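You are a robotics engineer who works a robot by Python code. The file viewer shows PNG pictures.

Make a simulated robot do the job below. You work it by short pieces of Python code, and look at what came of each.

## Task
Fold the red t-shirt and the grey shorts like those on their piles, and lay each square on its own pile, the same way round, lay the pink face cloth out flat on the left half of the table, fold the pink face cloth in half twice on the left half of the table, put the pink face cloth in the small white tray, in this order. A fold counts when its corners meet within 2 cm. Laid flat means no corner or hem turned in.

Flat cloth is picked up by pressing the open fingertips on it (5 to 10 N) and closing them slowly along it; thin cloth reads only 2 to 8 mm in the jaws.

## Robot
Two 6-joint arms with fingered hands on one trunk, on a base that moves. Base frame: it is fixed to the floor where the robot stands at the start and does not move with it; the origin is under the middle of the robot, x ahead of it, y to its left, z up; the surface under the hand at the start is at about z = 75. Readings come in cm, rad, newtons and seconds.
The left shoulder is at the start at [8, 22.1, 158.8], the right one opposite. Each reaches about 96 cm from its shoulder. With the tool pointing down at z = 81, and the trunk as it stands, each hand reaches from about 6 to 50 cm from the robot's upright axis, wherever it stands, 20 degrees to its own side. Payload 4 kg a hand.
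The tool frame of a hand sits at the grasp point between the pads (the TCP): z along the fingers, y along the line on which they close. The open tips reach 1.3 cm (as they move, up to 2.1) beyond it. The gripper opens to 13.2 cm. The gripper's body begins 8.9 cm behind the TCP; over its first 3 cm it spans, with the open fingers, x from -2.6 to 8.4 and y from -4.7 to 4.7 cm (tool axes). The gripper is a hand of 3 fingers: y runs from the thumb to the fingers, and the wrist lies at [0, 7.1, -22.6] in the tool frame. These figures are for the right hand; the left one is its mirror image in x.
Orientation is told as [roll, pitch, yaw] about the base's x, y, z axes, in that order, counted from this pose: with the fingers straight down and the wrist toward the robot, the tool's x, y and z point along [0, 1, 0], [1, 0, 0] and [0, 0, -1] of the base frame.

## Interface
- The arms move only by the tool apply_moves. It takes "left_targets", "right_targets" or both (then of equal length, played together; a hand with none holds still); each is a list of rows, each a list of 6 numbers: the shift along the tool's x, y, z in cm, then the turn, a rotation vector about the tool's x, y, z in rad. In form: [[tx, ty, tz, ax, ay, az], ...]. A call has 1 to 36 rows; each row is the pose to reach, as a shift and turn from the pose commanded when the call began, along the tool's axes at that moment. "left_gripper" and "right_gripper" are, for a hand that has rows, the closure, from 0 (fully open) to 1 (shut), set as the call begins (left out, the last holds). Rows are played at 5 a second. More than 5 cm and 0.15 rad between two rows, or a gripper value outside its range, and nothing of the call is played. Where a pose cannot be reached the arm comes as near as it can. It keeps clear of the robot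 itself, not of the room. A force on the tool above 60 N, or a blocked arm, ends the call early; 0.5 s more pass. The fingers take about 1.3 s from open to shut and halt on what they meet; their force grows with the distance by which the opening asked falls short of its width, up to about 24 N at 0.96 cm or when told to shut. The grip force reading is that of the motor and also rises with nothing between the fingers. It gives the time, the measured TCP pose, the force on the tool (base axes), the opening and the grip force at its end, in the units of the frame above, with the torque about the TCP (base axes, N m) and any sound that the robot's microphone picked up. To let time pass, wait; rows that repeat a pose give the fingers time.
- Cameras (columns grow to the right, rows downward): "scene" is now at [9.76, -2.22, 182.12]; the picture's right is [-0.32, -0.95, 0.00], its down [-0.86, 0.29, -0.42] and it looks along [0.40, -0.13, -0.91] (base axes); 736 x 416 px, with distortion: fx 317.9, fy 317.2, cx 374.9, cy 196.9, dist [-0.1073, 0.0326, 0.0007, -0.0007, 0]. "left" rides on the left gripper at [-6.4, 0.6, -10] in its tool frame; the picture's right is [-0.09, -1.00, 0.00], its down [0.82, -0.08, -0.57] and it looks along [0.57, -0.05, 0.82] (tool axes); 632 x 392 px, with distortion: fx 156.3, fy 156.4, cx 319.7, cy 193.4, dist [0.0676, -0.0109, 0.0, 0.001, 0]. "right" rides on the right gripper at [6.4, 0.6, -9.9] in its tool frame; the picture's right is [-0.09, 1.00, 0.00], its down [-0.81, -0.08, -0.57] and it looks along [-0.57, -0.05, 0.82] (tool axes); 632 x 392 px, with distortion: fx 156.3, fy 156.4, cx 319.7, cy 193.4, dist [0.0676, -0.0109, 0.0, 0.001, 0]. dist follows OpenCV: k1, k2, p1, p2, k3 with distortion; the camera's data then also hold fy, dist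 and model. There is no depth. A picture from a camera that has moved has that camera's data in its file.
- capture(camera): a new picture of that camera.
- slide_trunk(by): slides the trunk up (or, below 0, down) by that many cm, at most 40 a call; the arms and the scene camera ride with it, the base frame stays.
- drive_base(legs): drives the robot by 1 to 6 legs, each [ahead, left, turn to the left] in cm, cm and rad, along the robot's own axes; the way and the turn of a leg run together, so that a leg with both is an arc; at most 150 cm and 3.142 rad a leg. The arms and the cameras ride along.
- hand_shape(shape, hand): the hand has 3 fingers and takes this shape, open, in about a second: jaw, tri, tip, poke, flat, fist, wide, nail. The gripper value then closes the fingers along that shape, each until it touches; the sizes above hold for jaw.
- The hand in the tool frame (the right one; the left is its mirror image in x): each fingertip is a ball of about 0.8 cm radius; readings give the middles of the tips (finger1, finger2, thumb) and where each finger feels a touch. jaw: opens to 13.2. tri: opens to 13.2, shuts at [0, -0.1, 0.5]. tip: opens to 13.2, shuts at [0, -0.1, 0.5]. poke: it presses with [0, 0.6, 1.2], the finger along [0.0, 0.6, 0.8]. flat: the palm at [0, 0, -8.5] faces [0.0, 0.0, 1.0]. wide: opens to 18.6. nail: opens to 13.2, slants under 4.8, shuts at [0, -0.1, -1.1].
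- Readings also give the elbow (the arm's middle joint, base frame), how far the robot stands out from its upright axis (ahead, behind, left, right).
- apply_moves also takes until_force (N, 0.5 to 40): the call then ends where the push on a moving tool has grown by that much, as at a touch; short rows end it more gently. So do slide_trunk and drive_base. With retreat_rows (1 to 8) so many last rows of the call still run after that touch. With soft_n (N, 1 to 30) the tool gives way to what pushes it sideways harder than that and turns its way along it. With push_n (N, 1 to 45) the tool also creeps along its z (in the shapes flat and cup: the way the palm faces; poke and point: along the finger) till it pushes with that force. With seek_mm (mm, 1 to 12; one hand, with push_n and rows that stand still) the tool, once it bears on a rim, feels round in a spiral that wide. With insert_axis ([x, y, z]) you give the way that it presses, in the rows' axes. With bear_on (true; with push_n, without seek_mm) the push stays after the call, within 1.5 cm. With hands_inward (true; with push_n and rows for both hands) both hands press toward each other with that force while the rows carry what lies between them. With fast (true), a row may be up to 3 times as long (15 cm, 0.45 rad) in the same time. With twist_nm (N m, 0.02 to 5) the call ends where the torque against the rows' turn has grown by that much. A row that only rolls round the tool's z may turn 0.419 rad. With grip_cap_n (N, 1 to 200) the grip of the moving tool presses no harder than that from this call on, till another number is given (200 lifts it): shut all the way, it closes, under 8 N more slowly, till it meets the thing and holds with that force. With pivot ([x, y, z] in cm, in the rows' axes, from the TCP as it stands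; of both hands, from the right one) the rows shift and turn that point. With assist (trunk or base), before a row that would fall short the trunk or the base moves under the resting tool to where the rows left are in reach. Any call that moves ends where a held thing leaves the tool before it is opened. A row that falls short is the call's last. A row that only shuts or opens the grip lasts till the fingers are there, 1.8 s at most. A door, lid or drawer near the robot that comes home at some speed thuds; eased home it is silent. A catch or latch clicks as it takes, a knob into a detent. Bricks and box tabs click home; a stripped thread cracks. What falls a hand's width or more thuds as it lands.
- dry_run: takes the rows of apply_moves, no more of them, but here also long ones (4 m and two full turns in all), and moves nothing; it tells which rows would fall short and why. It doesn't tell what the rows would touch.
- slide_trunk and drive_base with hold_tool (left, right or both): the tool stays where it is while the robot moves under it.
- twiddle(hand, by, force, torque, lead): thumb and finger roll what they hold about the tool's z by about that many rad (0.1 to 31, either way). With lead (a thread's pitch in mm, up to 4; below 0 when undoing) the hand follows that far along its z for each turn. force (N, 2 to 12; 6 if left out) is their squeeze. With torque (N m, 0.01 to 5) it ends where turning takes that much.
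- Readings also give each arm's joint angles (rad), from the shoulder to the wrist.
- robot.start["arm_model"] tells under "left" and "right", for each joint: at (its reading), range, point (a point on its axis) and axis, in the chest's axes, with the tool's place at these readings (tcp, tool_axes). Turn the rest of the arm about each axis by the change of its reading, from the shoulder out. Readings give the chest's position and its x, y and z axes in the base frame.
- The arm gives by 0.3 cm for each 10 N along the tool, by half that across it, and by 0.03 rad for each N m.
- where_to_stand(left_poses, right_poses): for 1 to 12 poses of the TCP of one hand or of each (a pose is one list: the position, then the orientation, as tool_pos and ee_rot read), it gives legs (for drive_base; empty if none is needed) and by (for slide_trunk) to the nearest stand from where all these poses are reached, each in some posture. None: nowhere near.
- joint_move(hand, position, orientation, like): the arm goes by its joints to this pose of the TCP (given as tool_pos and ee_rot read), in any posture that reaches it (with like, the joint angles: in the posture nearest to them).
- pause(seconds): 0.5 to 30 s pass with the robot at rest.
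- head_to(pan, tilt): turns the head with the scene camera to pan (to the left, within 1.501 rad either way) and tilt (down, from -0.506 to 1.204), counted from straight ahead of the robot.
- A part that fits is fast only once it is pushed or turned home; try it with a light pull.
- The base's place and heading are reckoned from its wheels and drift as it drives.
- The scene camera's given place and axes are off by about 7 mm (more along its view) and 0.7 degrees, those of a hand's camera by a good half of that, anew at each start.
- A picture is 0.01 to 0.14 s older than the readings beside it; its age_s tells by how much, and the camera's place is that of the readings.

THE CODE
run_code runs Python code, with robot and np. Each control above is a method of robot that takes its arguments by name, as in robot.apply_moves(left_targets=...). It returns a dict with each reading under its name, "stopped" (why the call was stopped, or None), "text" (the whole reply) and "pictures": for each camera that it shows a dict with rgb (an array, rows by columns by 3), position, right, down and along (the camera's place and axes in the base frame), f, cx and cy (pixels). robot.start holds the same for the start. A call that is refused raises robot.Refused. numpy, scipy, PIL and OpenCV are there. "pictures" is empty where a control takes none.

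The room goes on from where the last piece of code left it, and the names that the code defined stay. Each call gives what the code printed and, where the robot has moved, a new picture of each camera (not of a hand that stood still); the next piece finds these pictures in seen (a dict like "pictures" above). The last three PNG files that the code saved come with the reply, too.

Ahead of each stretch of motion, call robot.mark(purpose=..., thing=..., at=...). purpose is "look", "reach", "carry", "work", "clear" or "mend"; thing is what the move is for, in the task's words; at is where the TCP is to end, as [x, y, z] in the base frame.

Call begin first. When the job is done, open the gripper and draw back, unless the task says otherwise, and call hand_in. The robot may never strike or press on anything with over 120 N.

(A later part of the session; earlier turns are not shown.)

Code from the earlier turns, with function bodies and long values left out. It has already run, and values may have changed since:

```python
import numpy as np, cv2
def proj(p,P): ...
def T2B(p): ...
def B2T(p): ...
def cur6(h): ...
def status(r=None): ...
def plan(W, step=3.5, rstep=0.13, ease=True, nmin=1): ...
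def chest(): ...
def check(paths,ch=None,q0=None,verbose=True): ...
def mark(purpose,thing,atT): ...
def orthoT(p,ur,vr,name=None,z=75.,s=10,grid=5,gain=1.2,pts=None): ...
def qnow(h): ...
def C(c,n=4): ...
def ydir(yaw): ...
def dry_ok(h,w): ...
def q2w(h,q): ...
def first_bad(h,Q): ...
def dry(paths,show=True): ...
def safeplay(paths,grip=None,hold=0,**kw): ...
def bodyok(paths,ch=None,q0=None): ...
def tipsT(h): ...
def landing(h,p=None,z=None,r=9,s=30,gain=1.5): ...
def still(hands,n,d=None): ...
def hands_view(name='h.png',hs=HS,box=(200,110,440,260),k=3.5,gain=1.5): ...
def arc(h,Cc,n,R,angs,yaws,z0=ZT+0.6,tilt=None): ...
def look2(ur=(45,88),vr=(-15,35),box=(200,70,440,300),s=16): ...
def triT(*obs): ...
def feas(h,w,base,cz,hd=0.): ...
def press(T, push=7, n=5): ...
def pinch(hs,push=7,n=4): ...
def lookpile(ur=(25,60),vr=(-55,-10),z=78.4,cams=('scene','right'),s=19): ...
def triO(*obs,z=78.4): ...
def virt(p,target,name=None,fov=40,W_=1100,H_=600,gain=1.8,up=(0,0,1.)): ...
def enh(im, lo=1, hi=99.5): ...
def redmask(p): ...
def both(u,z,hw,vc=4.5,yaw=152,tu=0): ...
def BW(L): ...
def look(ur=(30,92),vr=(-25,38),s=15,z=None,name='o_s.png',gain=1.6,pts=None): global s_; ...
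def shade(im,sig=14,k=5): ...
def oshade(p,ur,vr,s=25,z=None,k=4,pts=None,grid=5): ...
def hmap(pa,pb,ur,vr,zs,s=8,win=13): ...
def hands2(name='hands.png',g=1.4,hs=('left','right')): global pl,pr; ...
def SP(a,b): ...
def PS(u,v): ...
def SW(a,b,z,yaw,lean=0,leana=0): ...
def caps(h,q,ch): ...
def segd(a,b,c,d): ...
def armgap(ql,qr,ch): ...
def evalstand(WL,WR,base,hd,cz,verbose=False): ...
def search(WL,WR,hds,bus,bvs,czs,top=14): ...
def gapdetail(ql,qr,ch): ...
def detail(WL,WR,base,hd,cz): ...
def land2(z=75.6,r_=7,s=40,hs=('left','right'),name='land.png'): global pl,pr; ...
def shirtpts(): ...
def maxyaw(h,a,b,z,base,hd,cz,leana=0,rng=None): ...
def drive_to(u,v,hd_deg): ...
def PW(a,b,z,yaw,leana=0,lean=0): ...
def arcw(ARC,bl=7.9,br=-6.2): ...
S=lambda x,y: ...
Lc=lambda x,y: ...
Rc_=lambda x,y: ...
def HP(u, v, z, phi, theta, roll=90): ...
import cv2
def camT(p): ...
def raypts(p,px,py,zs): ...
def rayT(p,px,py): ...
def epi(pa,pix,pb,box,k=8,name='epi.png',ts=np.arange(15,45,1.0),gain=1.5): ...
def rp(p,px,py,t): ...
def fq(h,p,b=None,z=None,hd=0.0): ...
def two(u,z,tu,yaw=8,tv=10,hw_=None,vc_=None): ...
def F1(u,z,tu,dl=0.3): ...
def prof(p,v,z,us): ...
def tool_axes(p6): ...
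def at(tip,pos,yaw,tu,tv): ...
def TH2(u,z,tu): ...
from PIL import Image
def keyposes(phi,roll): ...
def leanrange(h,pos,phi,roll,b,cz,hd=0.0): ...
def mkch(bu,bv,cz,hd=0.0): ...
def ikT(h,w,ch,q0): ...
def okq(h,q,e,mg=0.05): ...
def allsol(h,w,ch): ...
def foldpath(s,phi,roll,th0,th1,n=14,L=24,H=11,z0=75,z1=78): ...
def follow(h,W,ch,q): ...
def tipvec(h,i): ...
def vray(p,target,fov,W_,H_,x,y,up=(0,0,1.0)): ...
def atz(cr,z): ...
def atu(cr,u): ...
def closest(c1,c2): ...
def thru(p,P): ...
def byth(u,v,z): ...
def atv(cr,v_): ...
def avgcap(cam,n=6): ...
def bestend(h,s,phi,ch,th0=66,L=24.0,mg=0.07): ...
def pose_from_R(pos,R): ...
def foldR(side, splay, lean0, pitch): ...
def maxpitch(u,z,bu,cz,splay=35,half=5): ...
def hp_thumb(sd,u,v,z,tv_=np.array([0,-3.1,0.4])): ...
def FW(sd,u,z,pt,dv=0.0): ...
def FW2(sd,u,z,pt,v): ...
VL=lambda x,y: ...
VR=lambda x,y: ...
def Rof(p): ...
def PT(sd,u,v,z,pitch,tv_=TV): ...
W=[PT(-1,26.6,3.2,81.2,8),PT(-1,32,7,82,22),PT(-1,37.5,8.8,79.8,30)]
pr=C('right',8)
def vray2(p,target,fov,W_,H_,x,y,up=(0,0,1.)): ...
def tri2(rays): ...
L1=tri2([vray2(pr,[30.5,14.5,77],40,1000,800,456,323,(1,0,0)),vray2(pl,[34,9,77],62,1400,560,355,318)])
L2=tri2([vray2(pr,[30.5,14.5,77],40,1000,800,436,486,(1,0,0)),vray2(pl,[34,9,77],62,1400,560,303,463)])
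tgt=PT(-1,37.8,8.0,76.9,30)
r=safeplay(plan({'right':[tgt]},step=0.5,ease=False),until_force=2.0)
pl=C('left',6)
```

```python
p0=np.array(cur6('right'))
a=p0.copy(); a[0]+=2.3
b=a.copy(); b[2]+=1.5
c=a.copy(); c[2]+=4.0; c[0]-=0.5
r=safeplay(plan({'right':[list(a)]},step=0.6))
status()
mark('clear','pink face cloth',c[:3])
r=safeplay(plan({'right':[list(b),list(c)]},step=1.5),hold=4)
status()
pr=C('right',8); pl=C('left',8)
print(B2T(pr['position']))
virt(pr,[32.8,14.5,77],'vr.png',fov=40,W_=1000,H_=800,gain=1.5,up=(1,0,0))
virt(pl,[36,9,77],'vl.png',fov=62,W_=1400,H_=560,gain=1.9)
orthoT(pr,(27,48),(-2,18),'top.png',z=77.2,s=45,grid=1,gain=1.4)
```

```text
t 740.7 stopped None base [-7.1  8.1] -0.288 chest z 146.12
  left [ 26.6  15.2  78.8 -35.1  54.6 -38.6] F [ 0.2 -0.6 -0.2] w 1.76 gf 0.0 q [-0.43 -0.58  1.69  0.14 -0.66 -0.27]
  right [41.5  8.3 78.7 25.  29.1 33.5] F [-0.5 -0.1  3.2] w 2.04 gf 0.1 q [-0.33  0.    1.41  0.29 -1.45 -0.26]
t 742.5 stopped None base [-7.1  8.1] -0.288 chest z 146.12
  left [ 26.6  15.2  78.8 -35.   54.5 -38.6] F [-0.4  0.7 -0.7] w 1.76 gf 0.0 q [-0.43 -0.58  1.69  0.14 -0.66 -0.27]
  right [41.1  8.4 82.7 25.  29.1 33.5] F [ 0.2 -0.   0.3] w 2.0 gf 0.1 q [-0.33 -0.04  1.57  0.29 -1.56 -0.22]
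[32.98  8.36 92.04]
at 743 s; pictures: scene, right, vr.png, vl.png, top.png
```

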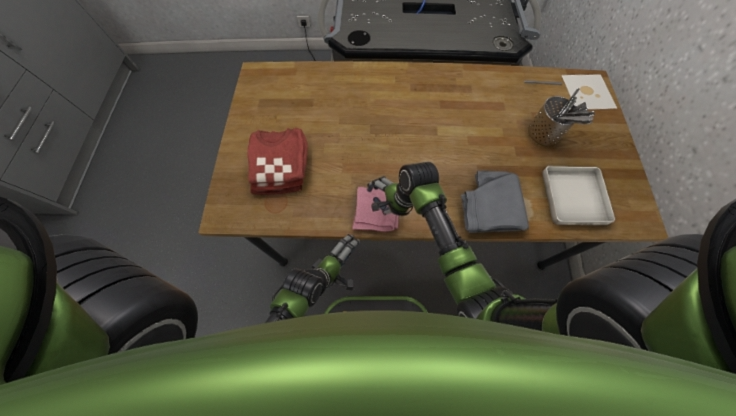

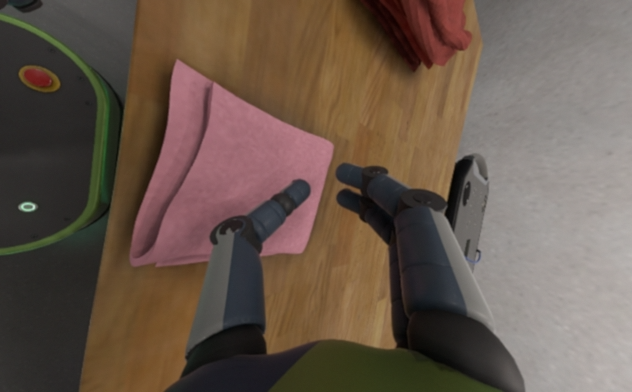

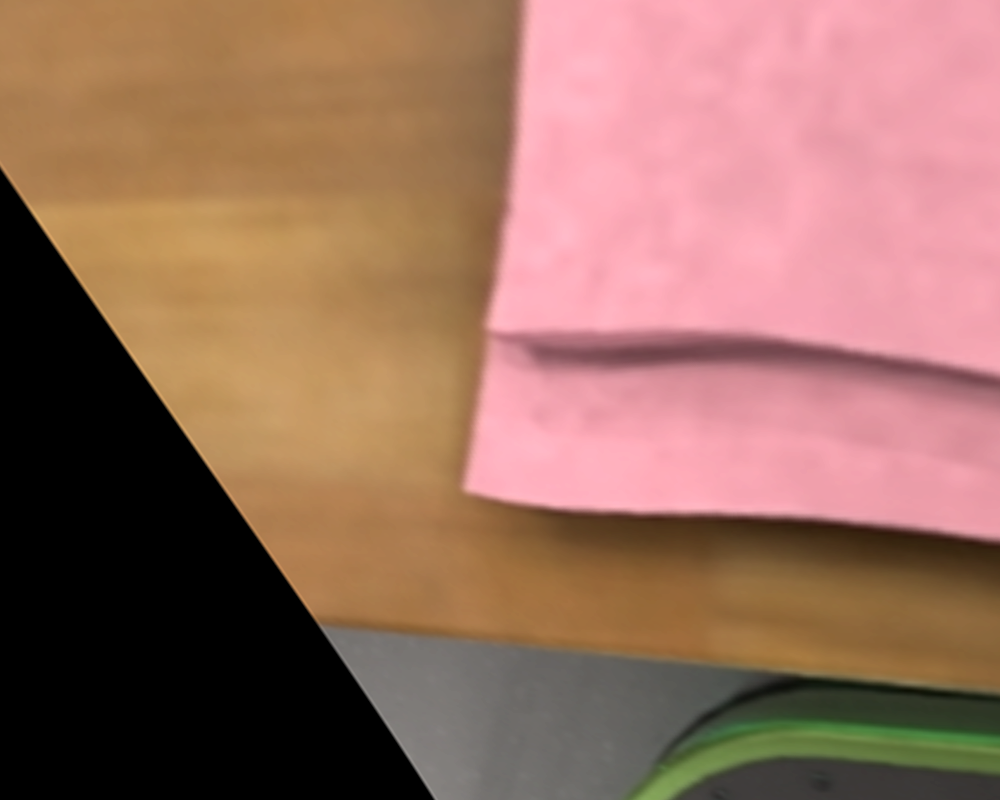

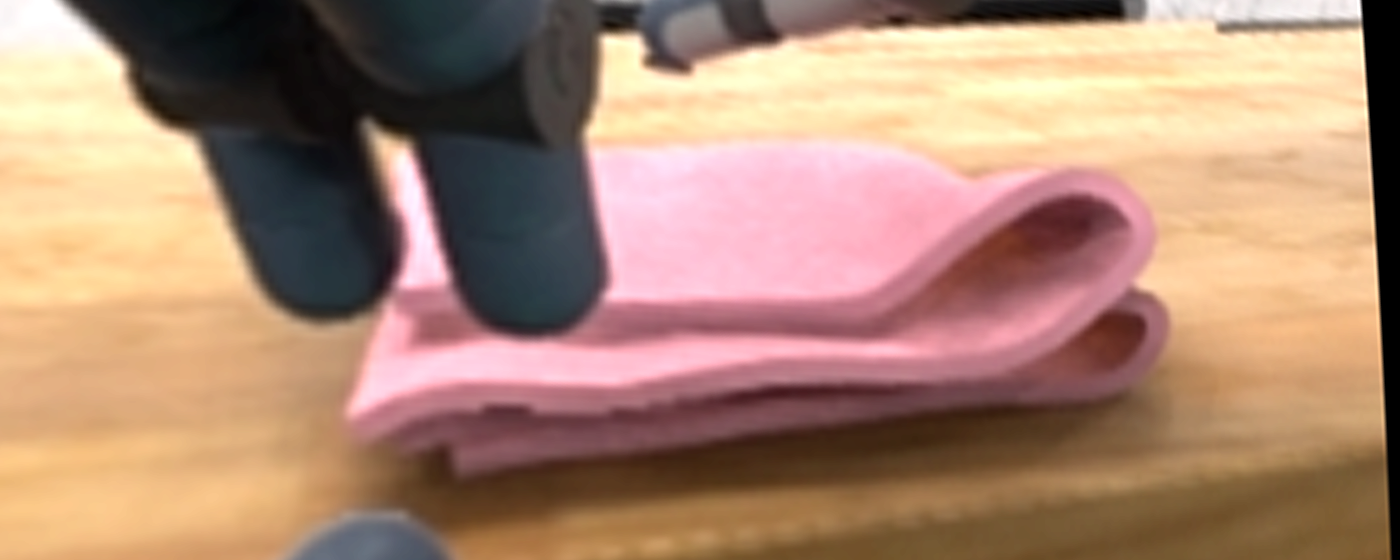

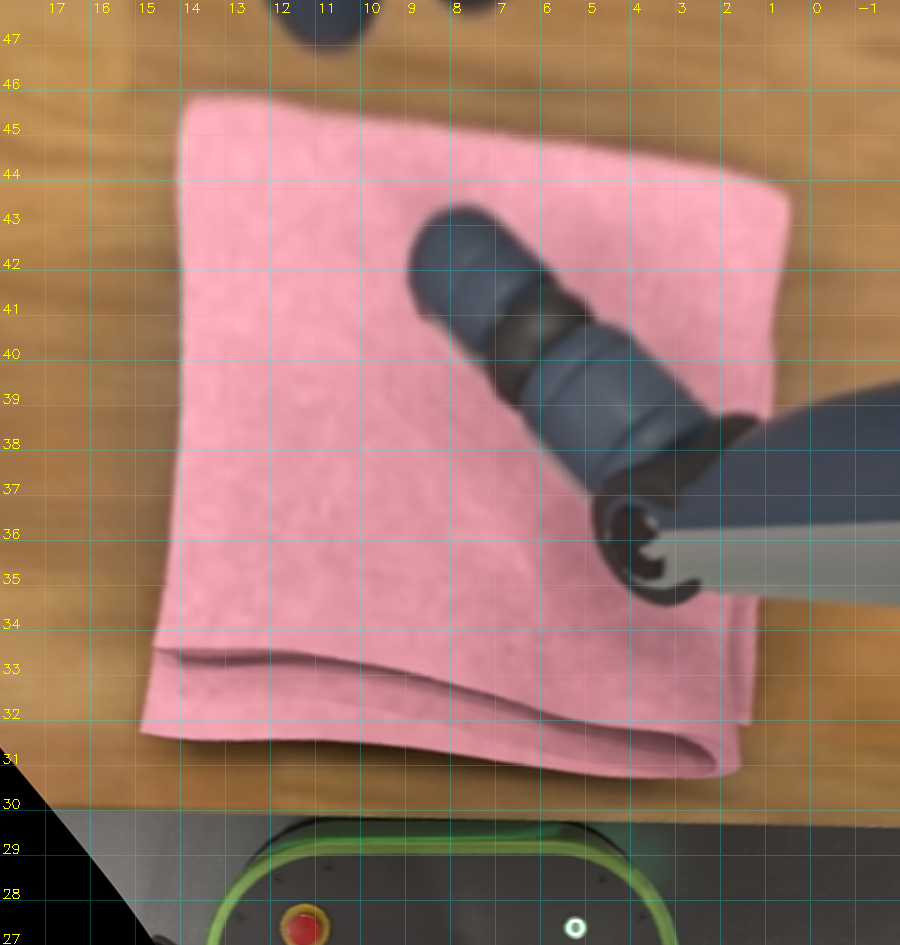

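```python
L1=tri2([vray2(pr,[32.8,14.5,77],40,1000,800,484,330,(1,0,0)),vray2(pl,[36,9,77],62,1400,560,395,290)])
L2=tri2([vray2(pr,[32.8,14.5,77],40,1000,800,463,490,(1,0,0)),vray2(pl,[36,9,77],62,1400,560,345,413)])
print(L1,L2,L1[0]-L2[0],np.linalg.norm((L1[0]-L2[0])[:2]))
for nm,x,y,z in [('L4 bottom',455,476,75.2),('L4 top',452,452,75.6)]:
    o,d=vray2(pl,[36,9,77],62,1400,560,x,y); print(nm,o+d*(z-o[2])/d[2])
virt(pl,[32.5,14.3,76.8],'vl.png',fov=22,W_=1100,H_=800,gain=2.0)
```

```text
(array([33.62, 14.53, 77.95]), [0.21, 0.21]) (array([31.73, 15.37, 76.75]), [0.26, 0.26]) [ 1.89 -0.84  1.2 ] 2.073090590128019
L4 bottom [32.7  14.07 75.2 ]
L4 top [32.73 14.09 75.6 ]
at 743 s; pictures: vl.png
```

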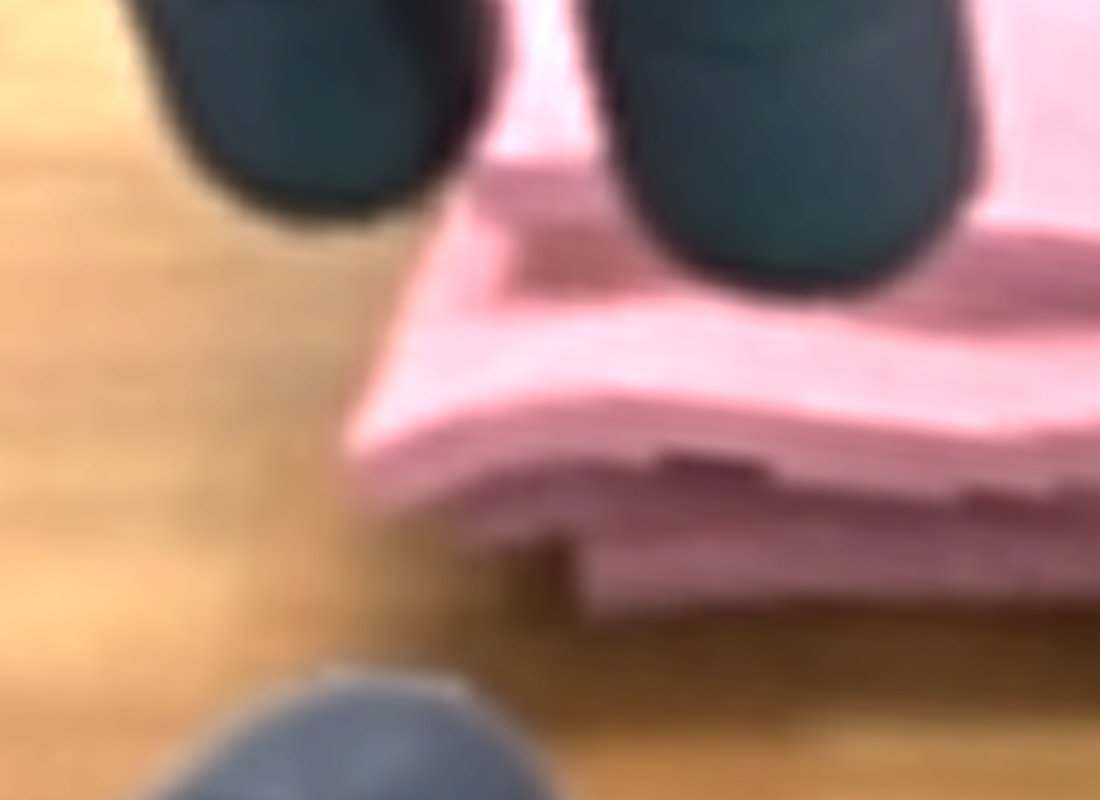

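```python
W=[FW2(1,30,80.5,4,20.5),FW2(1,41,79.8,10,22.5)]
P=plan({'left':W})
o=check(P); print(bodyok(P))
print([gapdetail(q,qnow('right'),chest())[0][0] for q in o['left'][0]])
if bodyok(P):
    mark('look','pink face cloth',W[-1][:3])
    r=safeplay(P); status()
    pl=C('left',12); print(B2T(pl['position']))
    virt(pl,[39.5,14,77],'vl.png',fov=50,W_=1400,H_=800,gain=1.9)
```

```text
chk left n 7 err 0.02 margin [1.56 0.56 0.8  2.53 0.83 2.2 ] maxdq [0.22 0.09 0.06 0.1  0.14 0.25] |q5|min 0.66 elbow zmin 109 qend [ 0.08 -0.23  1.58  0.3  -1.18 -0.76]
True
[10.6, 10.5, 10.9, 11.4, 10.8, 10.1, 9.8, 9.8]
t 745.1 stopped None base [-7.1  8.1] -0.288 chest z 146.04
  left [ 41.1  22.3  79.7 -31.5  46.5 -36.4] F [0.5 0.2 0.2] w 1.76 gf 0.1 q [ 0.08 -0.22  1.57  0.31 -1.16 -0.77]
  right [41.1  8.3 82.7 25.  29.1 33.5] F [-0.5 -0.4  0.3] w 2.0 gf 0.1 q [-0.33 -0.04  1.57  0.29 -1.56 -0.22]
[31.2  22.52 86.07]
at 745 s; pictures: scene, left, vl.png
```

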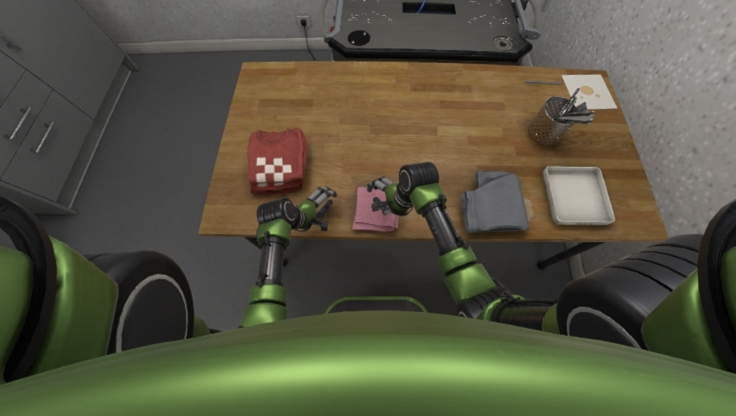

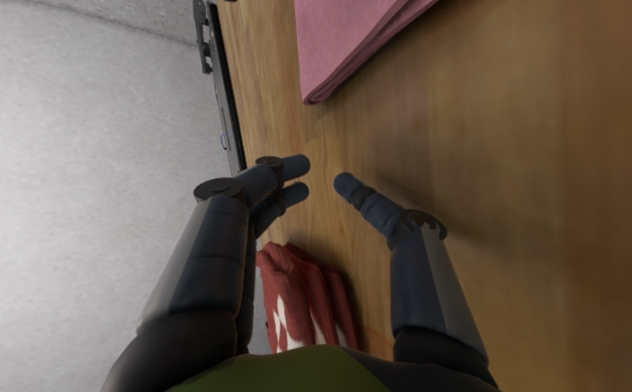

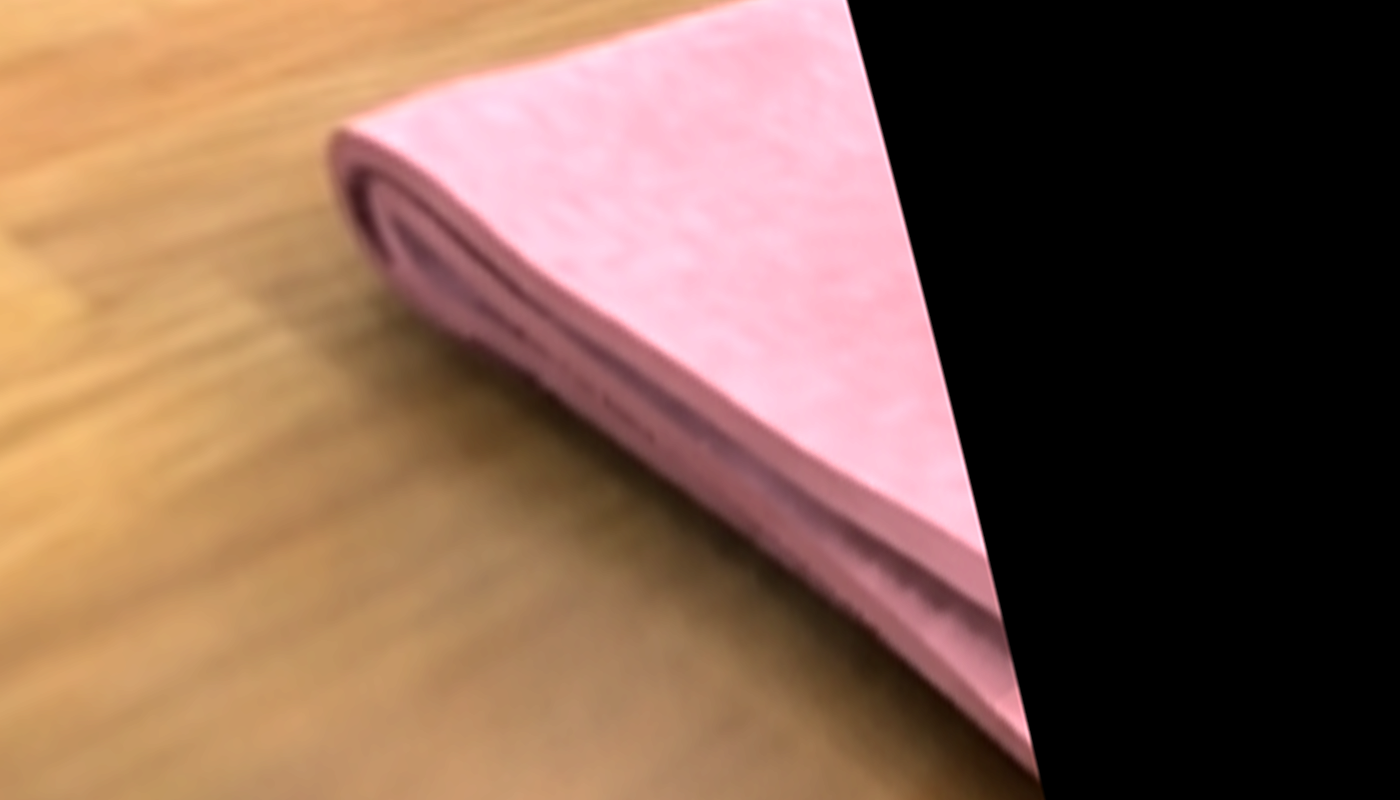

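```python
def sideview(p,v0,ur,zr,s=100,name='side.png',gain=2.2):
    U,Z=np.meshgrid(np.arange(ur[1],ur[0],-1/s),np.arange(zr[1],zr[0],-1/s))
    X=np.stack([U,np.full_like(U,v0),Z],-1)
    XB=X@np.array([T2B(e) for e in np.eye(3)])
    uv=np.nan_to_num(proj(p,XB),nan=-10).astype(np.float32)
    im=np.clip(cv2.remap(np.ascontiguousarray(p['rgb']),uv[...,0],uv[...,1],cv2.INTER_LANCZOS4).astype(float)*gain,0,255).astype(np.uint8)
    im=np.ascontiguousarray(im)
    for u in range(int(np.ceil(ur[0])),int(ur[1])+1):
        x=int((ur[1]-u)*s); cv2.line(im,(x,0),(x,25),(0,255,255),1); cv2.putText(im,str(u),(x+2,40),0,0.5,(255,255,0),1)
    for z in range(int(np.ceil(zr[0])),int(zr[1])+1):
        y=int((zr[1]-z)*s); cv2.line(im,(0,y),(25,y),(0,255,255),1); cv2.putText(im,str(z),(28,y+5),0,0.5,(255,255,0),1)
    Image.fromarray(im).save(name)
pl=C('left',24)
sideview(pl,14.0,(34,48),(74,80))
Image.fromarray(np.clip(pl['rgb'][40:125,285:385].astype(float)*2.2,0,255).astype(np.uint8)).resize((1200,1020),Image.LANCZOS).save('crop.png')
```

```text
at 745 s; pictures: side.png, crop.png
```

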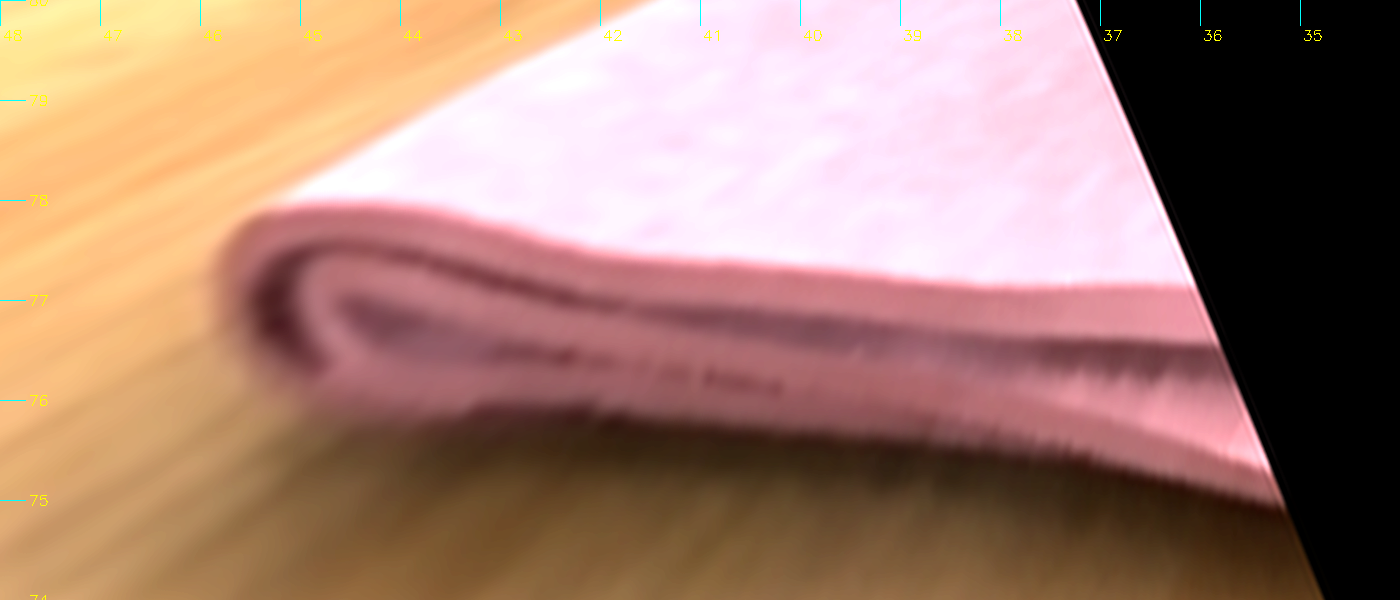

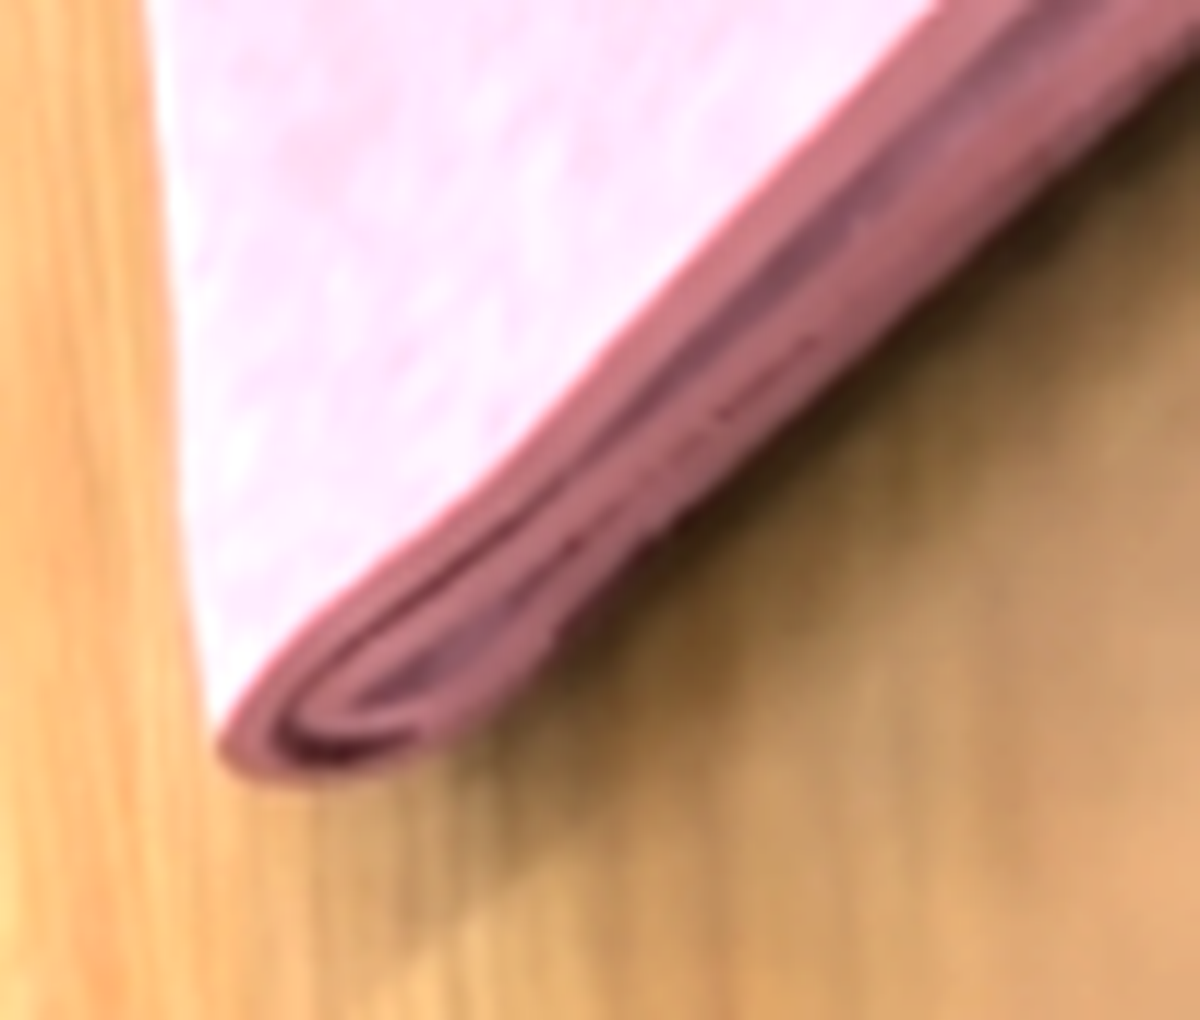

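```python
def pixray(p,x,y):
    K=np.array([[p['f'],0,p['cx']],[0,p.get('fy',p['f']),p['cy']],[0,0,1.]])
    n=cv2.undistortPoints(np.array([[[x,y]]],float),K,np.array(p['dist'],float))[0,0]
    d=np.array(p['along'])+n[0]*np.array(p['right'])+n[1]*np.array(p['down'])
    return B2T(p['position']),B2T(d/np.linalg.norm(d))
p6=np.array(cur6('left')); R=Rof(p6)
for nm,(x,y) in {'tip':(345,183),'mid':(366,199),'knuckle':(418,224),'knuckle out':(447,226),'prox out':(487,350),'ftip':(298,166)}.items():
    o,d=pixray(pl,x,y); ot=(o-p6[:3])@R; dt=d@R
    x0=-1.15 if nm=='ftip' else 0
    print(nm,np.round(ot+dt*(x0-ot[0])/dt[0],2))
TVL=np.array([0,-1.82,0.37])
for pt in (15,20,25,30):
    R=foldR(1,35,67,pt); print(pt,np.round(R.T,2).tolist())
for pin in [(41,5.5),(41.5,4.5)]:
  for pt in (20,25):
    Pl=plan({'left':[PT(1,33,18,80.5,pt,TVL),PT(1,32.5,13.2,79,pt,TVL),PT(1,33.7,13.2,77.1,pt,TVL)],'right':[PT(-1,*pin,80.5,30),PT(-1,*pin,79,30),PT(-1,*pin,77.3,30)]})
    o=check(Pl,verbose=False)
    print(pin,pt,bodyok(Pl),[gapdetail(a,b,chest())[0] for a,b in zip(o['left'][0],o['right'][0])][-3:])
```

```text
tip [ 0.   -1.74  0.07]
mid [ 0.   -2.91 -1.78]
knuckle [ 0.   -5.35 -3.75]
knuckle out [ 0.   -6.96 -3.72]
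prox out [-0.   -4.69 -8.7 ]
ftip [-1.15  1.82 -0.11]
15 [[0.55, 0.82, -0.15], [0.55, -0.22, 0.81], [0.63, -0.53, -0.57]]
20 [[0.54, 0.82, -0.2], [0.62, -0.22, 0.76], [0.57, -0.53, -0.63]]
25 [[0.52, 0.82, -0.24], [0.68, -0.22, 0.7], [0.52, -0.53, -0.67]]
30 [[0.5, 0.82, -0.29], [0.74, -0.22, 0.64], [0.46, -0.53, -0.72]]
(41, 5.5) 20 True [(6.0, 'fing', 'cam'), (5.4, 'fing', 'cam'), (5.4, 'fing', 'cam')]
(41, 5.5) 25 True [(5.9, 'fing', 'cam'), (5.3, 'fing', 'cam'), (5.3, 'fing', 'cam')]
(41.5, 4.5) 20 True [(7.0, 'fing', 'cam'), (6.4, 'fing', 'cam'), (6.3, 'fing', 'cam')]
(41.5, 4.5) 25 True [(6.9, 'fing', 'cam'), (6.3, 'fing', 'cam'), (6.3, 'fing', 'cam')]
at 745 s; pictures: none, as the robot has not moved
```

```python
TVL=np.array([0,-2.15,0.45])
Wl=[PT(1,35,19.5,80.6,18,TVL),PT(1,32.6,15,80.4,26,TVL),PT(1,32.35,13.2,79.2,28,TVL)]
Wr=[PT(-1,40.6,7.6,80.4,30),PT(-1,41.2,7.2,78.8,30),PT(-1,41.3,7.0,77.4,30)]
P=plan({'left':Wl,'right':Wr},step=2.5)
o=check(P); ok=bodyok(P); g=[gapdetail(a,b,chest())[0][0] for a,b in zip(o['left'][0],o['right'][0])]; print(ok,g)
if ok and min(g)>3.3:
    mark('mend','pink face cloth',Wl[-1][:3])
    r=safeplay(P,grip={'left':0.82}); status(); print(tipsT('left')); print(tipsT('right'))
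    pl=C('left',8); pr=C('right',8)
    print(B2T(pl['position']),B2T(pr['position']))
    virt(pl,[33.5,13.2,77.5],'vl.png',fov=45,W_=1000,H_=800,gain=1.7,up=(1,0,0))
    virt(pr,[33.5,13.2,77.5],'vr.png',fov=50,W_=1000,H_=800,gain=1.6,up=(1,0,0))
```

```text
chk left n 8 err 0.01 margin [1.6  0.83 0.76 2.57 0.5  2.27] maxdq [0.08 0.04 0.07 0.01 0.07 0.09] |q5|min 1.16 elbow zmin 109 qend [-0.27 -0.26  1.74  0.28 -1.5  -0.3 ]
 chk right n 8 err 0.02 margin [1.54 1.12 0.99 2.57 0.43 2.71] maxdq [0.01 0.01 0.04 0.   0.03 0.01] |q5|min 1.48 elbow zmin 109 qend [-0.28  0.02  1.41  0.29 -1.48 -0.29]
True [9.8, 9.5, 9.2, 8.7, 8.2, 6.6, 4.7, 3.5, 3.1]
at 745 s; pictures: none, as the robot has not moved
```

```python
Wr=[PT(-1,40.8,7.0,80.4,30),PT(-1,41.5,6.3,78.9,30),PT(-1,41.6,6.2,77.4,30)]
P=plan({'left':Wl,'right':Wr},step=2.5)
o=check(P); ok=bodyok(P); g=[gapdetail(a,b,chest())[0] for a,b in zip(o['left'][0],o['right'][0])]; print(ok,g)
P2=plan({'left':Wl+[PT(1,33.7,13.2,77.1,28,TVL),PT(1,33.7,13.2,80,28,TVL)],'right':Wr+[Wr[-1]]*2},step=2.5)
o2=check(P2,verbose=False); print([gapdetail(a,b,chest())[0] for a,b in zip(o2['left'][0],o2['right'][0])][-5:])
if ok and min(x[0] for x in g)>3.3:
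    mark('mend','pink face cloth',Wl[-1][:3])
    r=safeplay(P,grip={'left':0.82}); status(); print(tipsT('left')); print(tipsT('right'))
    pl=C('left',8); pr=C('right',8)
    print(B2T(pl['position']),B2T(pr['position']))
    virt(pl,[33.5,13.2,77.5],'vl.png',fov=45,W_=1000,H_=800,gain=1.7,up=(1,0,0))
    virt(pr,[33.5,13.2,77.5],'vr.png',fov=50,W_=1000,H_=800,gain=1.6,up=(1,0,0))
```

```text
chk left n 8 err 0.01 margin [1.6  0.83 0.76 2.57 0.5  2.27] maxdq [0.08 0.04 0.07 0.01 0.07 0.09] |q5|min 1.16 elbow zmin 109 qend [-0.27 -0.26  1.74  0.28 -1.5  -0.3 ]
 chk right n 8 err 0.01 margin [1.55 1.12 0.99 2.57 0.43 2.69] maxdq [0.01 0.01 0.04 0.   0.03 0.02] |q5|min 1.48 elbow zmin 109 qend [-0.26  0.02  1.4   0.29 -1.48 -0.31]
True [(9.8, 'fing', 'fing'), (9.6, 'fing', 'fing'), (9.4, 'fing', 'fing'), (9.2, 'cam', 'cam'), (8.8, 'cam', 'cam'), (7.4, 'fing', 'cam'), (5.6, 'fing', 'cam'), (4.3, 'fing', 'cam'), (3.9, 'fing', 'cam')]
[(4.9, 'fing', 'cam'), (4.1, 'fing', 'cam'), (4.4, 'fing', 'cam'), (3.7, 'fing', 'cam'), (3.4, 'fing', 'cam')]
t 747.2 stopped None base [-7.1  8.1] -0.288 chest z 146.04
  left [ 33.4  13.1  81.1 -25.1  30.8 -33.3] F [ 0.6 -0.2 -0.1] w 2.37 gf 0.0 q [-0.26 -0.27  1.74  0.28 -1.49 -0.3 ]
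  right [42.7  6.4 78.8 24.4 29.  33.2] F [-0.8 -0.4  1. ] w 1.99 gf 0.0 q [-0.27  0.02  1.4   0.29 -1.48 -0.3 ]
[[34.41 11.45 82.31]
 [35.63 13.37 81.66]
 [32.14 13.43 79.43]]
[[43.7   8.11 79.97]
 [44.82  6.08 79.25]
 [41.49  6.29 77.44]]
[26.03 13.22 90.35] [34.85  6.45 88.39]
at 747 s; pictures: scene, right, left, vl.png, vr.png
```

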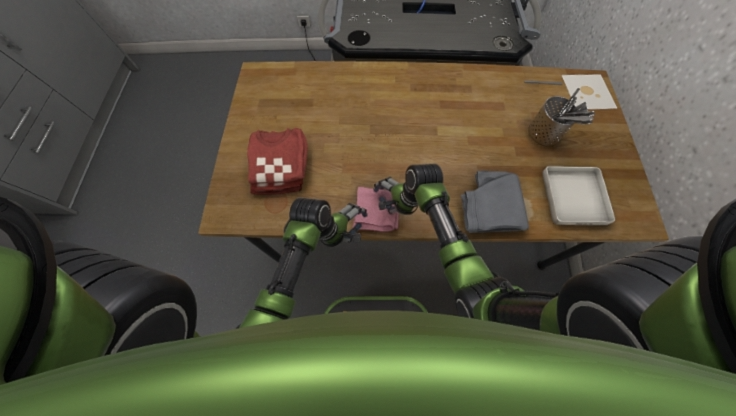

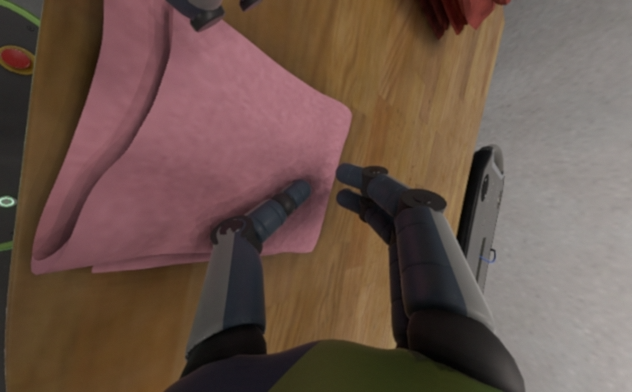

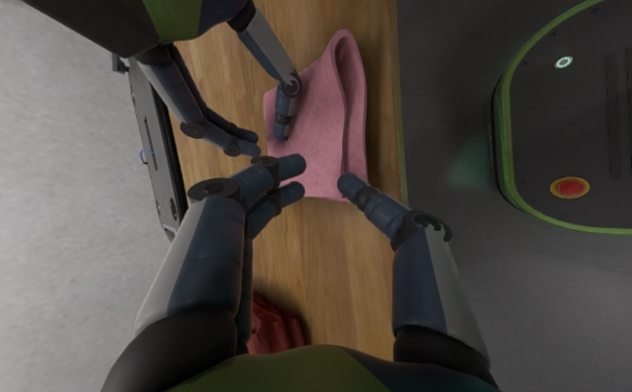

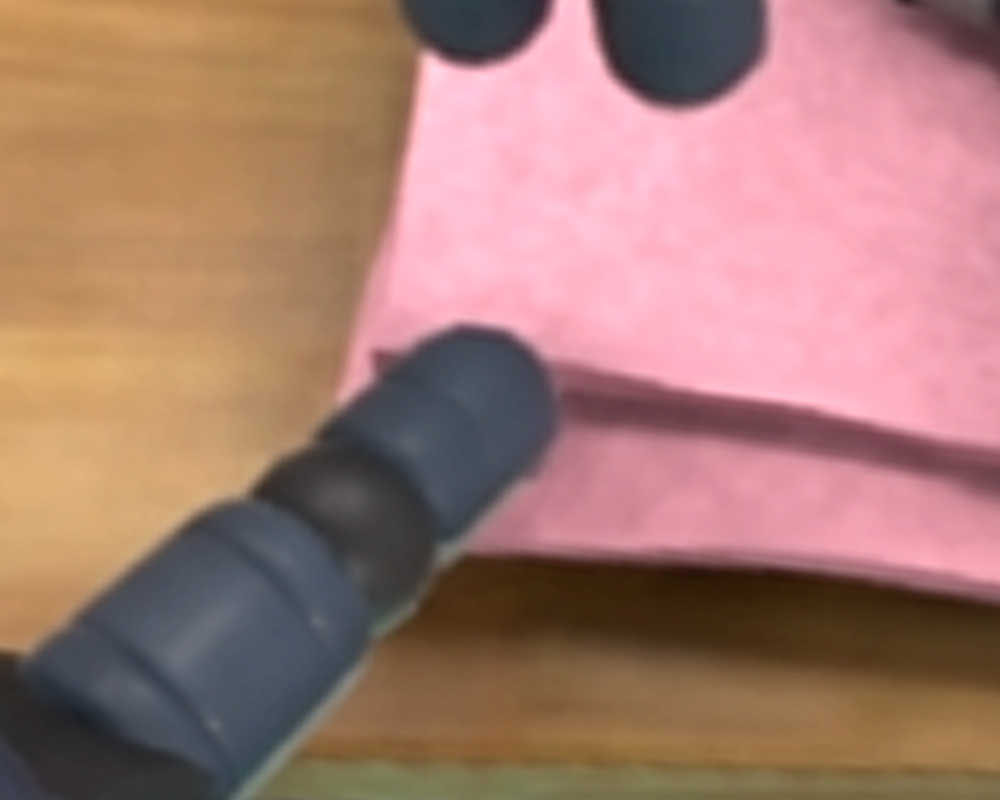

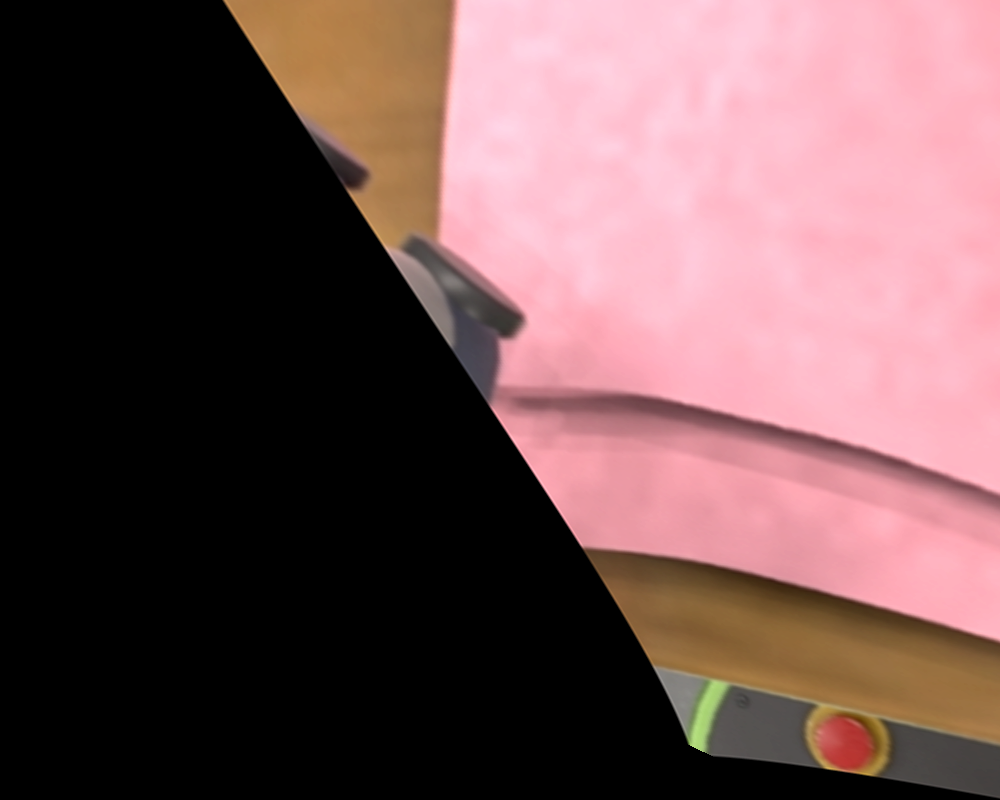

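```python
def onz(ray,z): o,d=ray; return np.round(o+d*(z-o[2])/d[2],2)
VL=lambda x,y: vray2(pl,[33.5,13.2,77.5],45,1000,800,x,y,(1,0,0))
VR=lambda x,y: vray2(pr,[33.5,13.2,77.5],50,1000,800,x,y,(1,0,0))
print('thumb',onz(VL(481,402),79.43))
for z in (77.8,78.0,78.2):
    print(z,'L1 corner',onz(VL(373,352),z),'hem',onz(VL(560,364),z),onz(VL(700,392),z),'| right',onz(VR(520,388),z),onz(VR(630,394),z),onz(VR(800,432),z))
print('L2 hem',onz(VL(520,548),76.9),onz(VR(620,550),76.9))
```

```text
thumb [32.35 13.4  79.43]
77.8 L1 corner [34.01 14.76 77.8 ] hem [33.84 12.47 77.8 ] [33.44 10.78 77.8 ] | right [33.69 12.74 77.8 ] [33.69 11.35 77.8 ] [33.41  9.49 77.8 ]
78.0 L1 corner [33.88 14.74 78.  ] hem [33.71 12.48 78.  ] [33.32 10.82 78.  ] | right [33.71 12.62 78.  ] [33.72 11.26 78.  ] [33.44  9.44 78.  ]
78.2 L1 corner [33.75 14.71 78.2 ] hem [33.59 12.49 78.2 ] [33.2  10.86 78.2 ] | right [33.74 12.5  78.2 ] [33.74 11.17 78.2 ] [33.47  9.38 78.2 ]
L2 hem [31.79 12.96 76.9 ] [31.71 11.88 76.9 ]
at 747 s; pictures: none, as the robot has not moved
```

```python
def thumbW(h,pts):
    p=np.array(cur6(h)); t=tipsT(h)[2]
    return [list(p[:3]+np.array(x)-t)+list(p[3:]) for x in pts]
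Wl=thumbW('left',[(32.45,13.3,78.3),(32.55,13.25,77.3),(33.0,13.2,77.12),(33.65,13.1,77.12)])
mark('mend','pink face cloth',Wl[-1][:3])
r=safeplay(plan({'left':Wl},step=0.5,ease=False),until_force=6); status(); print(tipsT('left'))
pl=C('left',8); pr=C('right',8)
virt(pl,[33.5,13.2,77.5],'vl.png',fov=45,W_=1000,H_=800,gain=1.7,up=(1,0,0))
virt(pr,[33.5,13.2,77.5],'vr.png',fov=50,W_=1000,H_=800,gain=1.6,up=(1,0,0))
```

```text
t 749.3 stopped None base [-7.1  8.1] -0.288 chest z 146.04
  left [ 34.9  12.8  78.7 -25.1  30.8 -33.3] F [-0.2  0.2  0.2] w 2.37 gf 0.1 q [-0.26 -0.22  1.62  0.28 -1.43 -0.33]
  right [42.7  6.4 78.8 24.3 29.  33.1] F [ 0.4 -0.9  0. ] w 2.04 gf 0.1 q [-0.27  0.02  1.4   0.29 -1.48 -0.3 ]
[[35.9  11.08 79.97]
 [37.12 12.99 79.32]
 [33.63 13.05 77.09]]
at 749 s; pictures: scene, left, vl.png, vr.png
```

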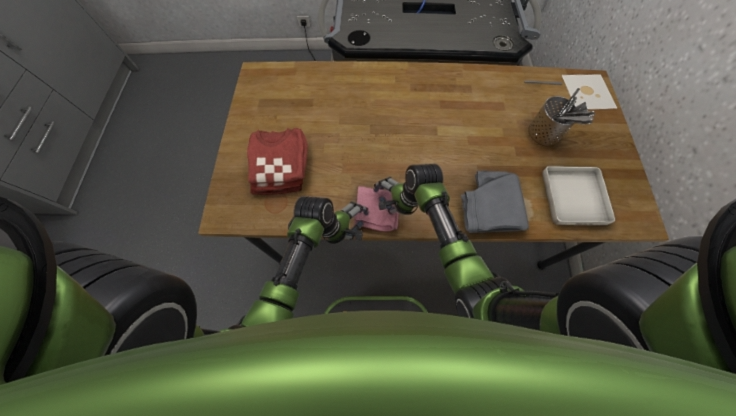

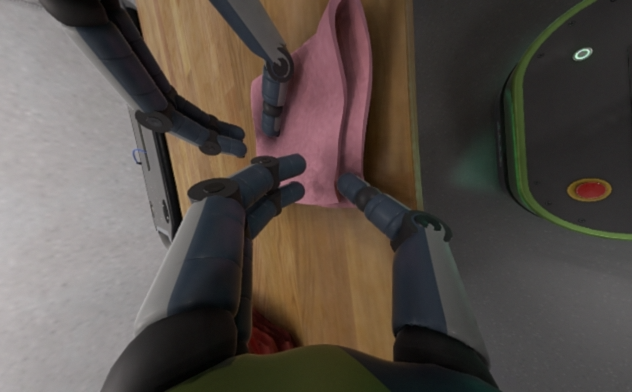

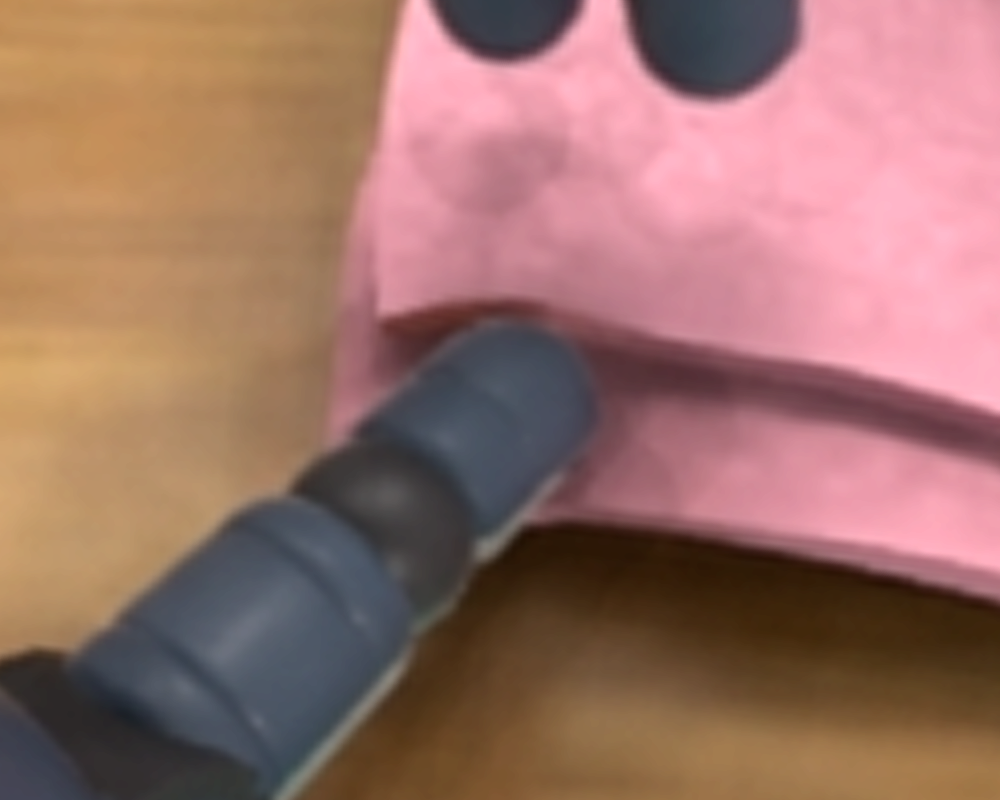

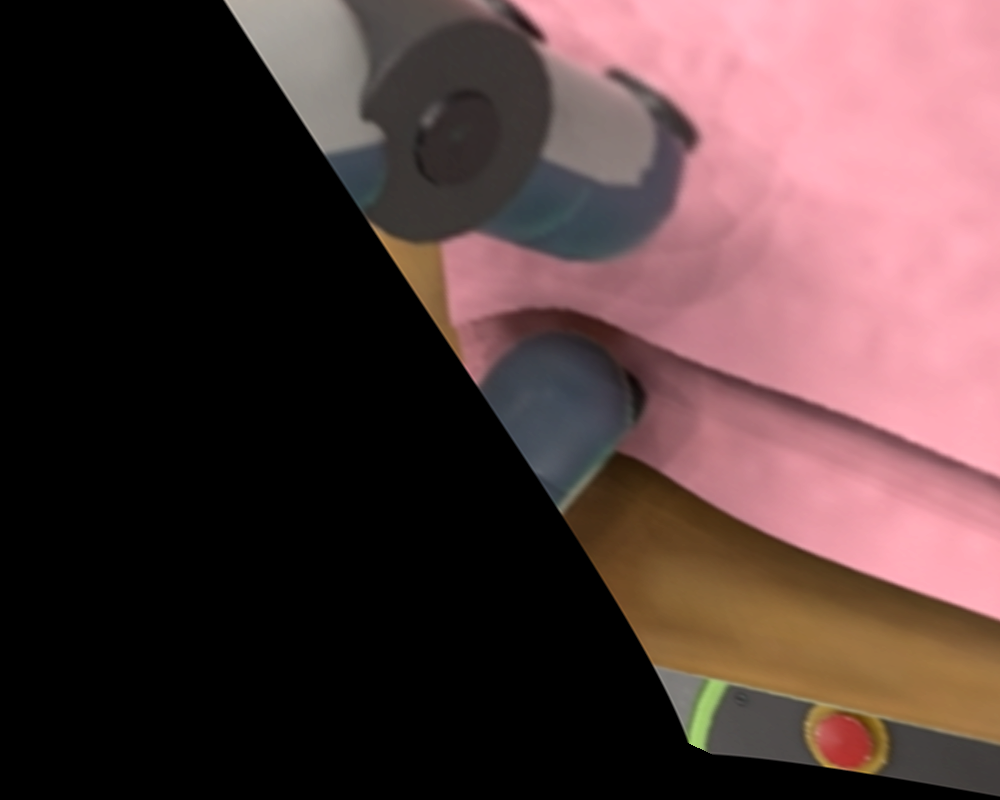

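```python
print('corner',tri2([VL(380,317),VR(452,325)]))
print('apex',tri2([VL(505,298),VR(550,308)]))
print('thumb',tri2([VL(520,398),VR(555,408)]))
print('L2 hem',onz(VL(560,515),76.6),onz(VR(640,460),76.6))
Image.fromarray(np.clip(pl['rgb'][130:230,290:400].astype(float)*2.0,0,255).astype(np.uint8)).resize((1100,1000),Image.LANCZOS).save('crop.png')
orthoT(pr,(27,48),(-2,18),'top.png',z=77.2,s=45,grid=1,gain=1.4)
```

```text
corner (array([34.49, 14.3 , 77.25]), [0.23, 0.23])
apex (array([34.74, 12.96, 77.16]), [0.26, 0.26])
thumb (array([33.53, 12.83, 77.18]), [0.23, 0.23])
L2 hem [32.66 12.62 76.6 ] [32.77 11.77 76.6 ]
at 749 s; pictures: crop.png, top.png
```

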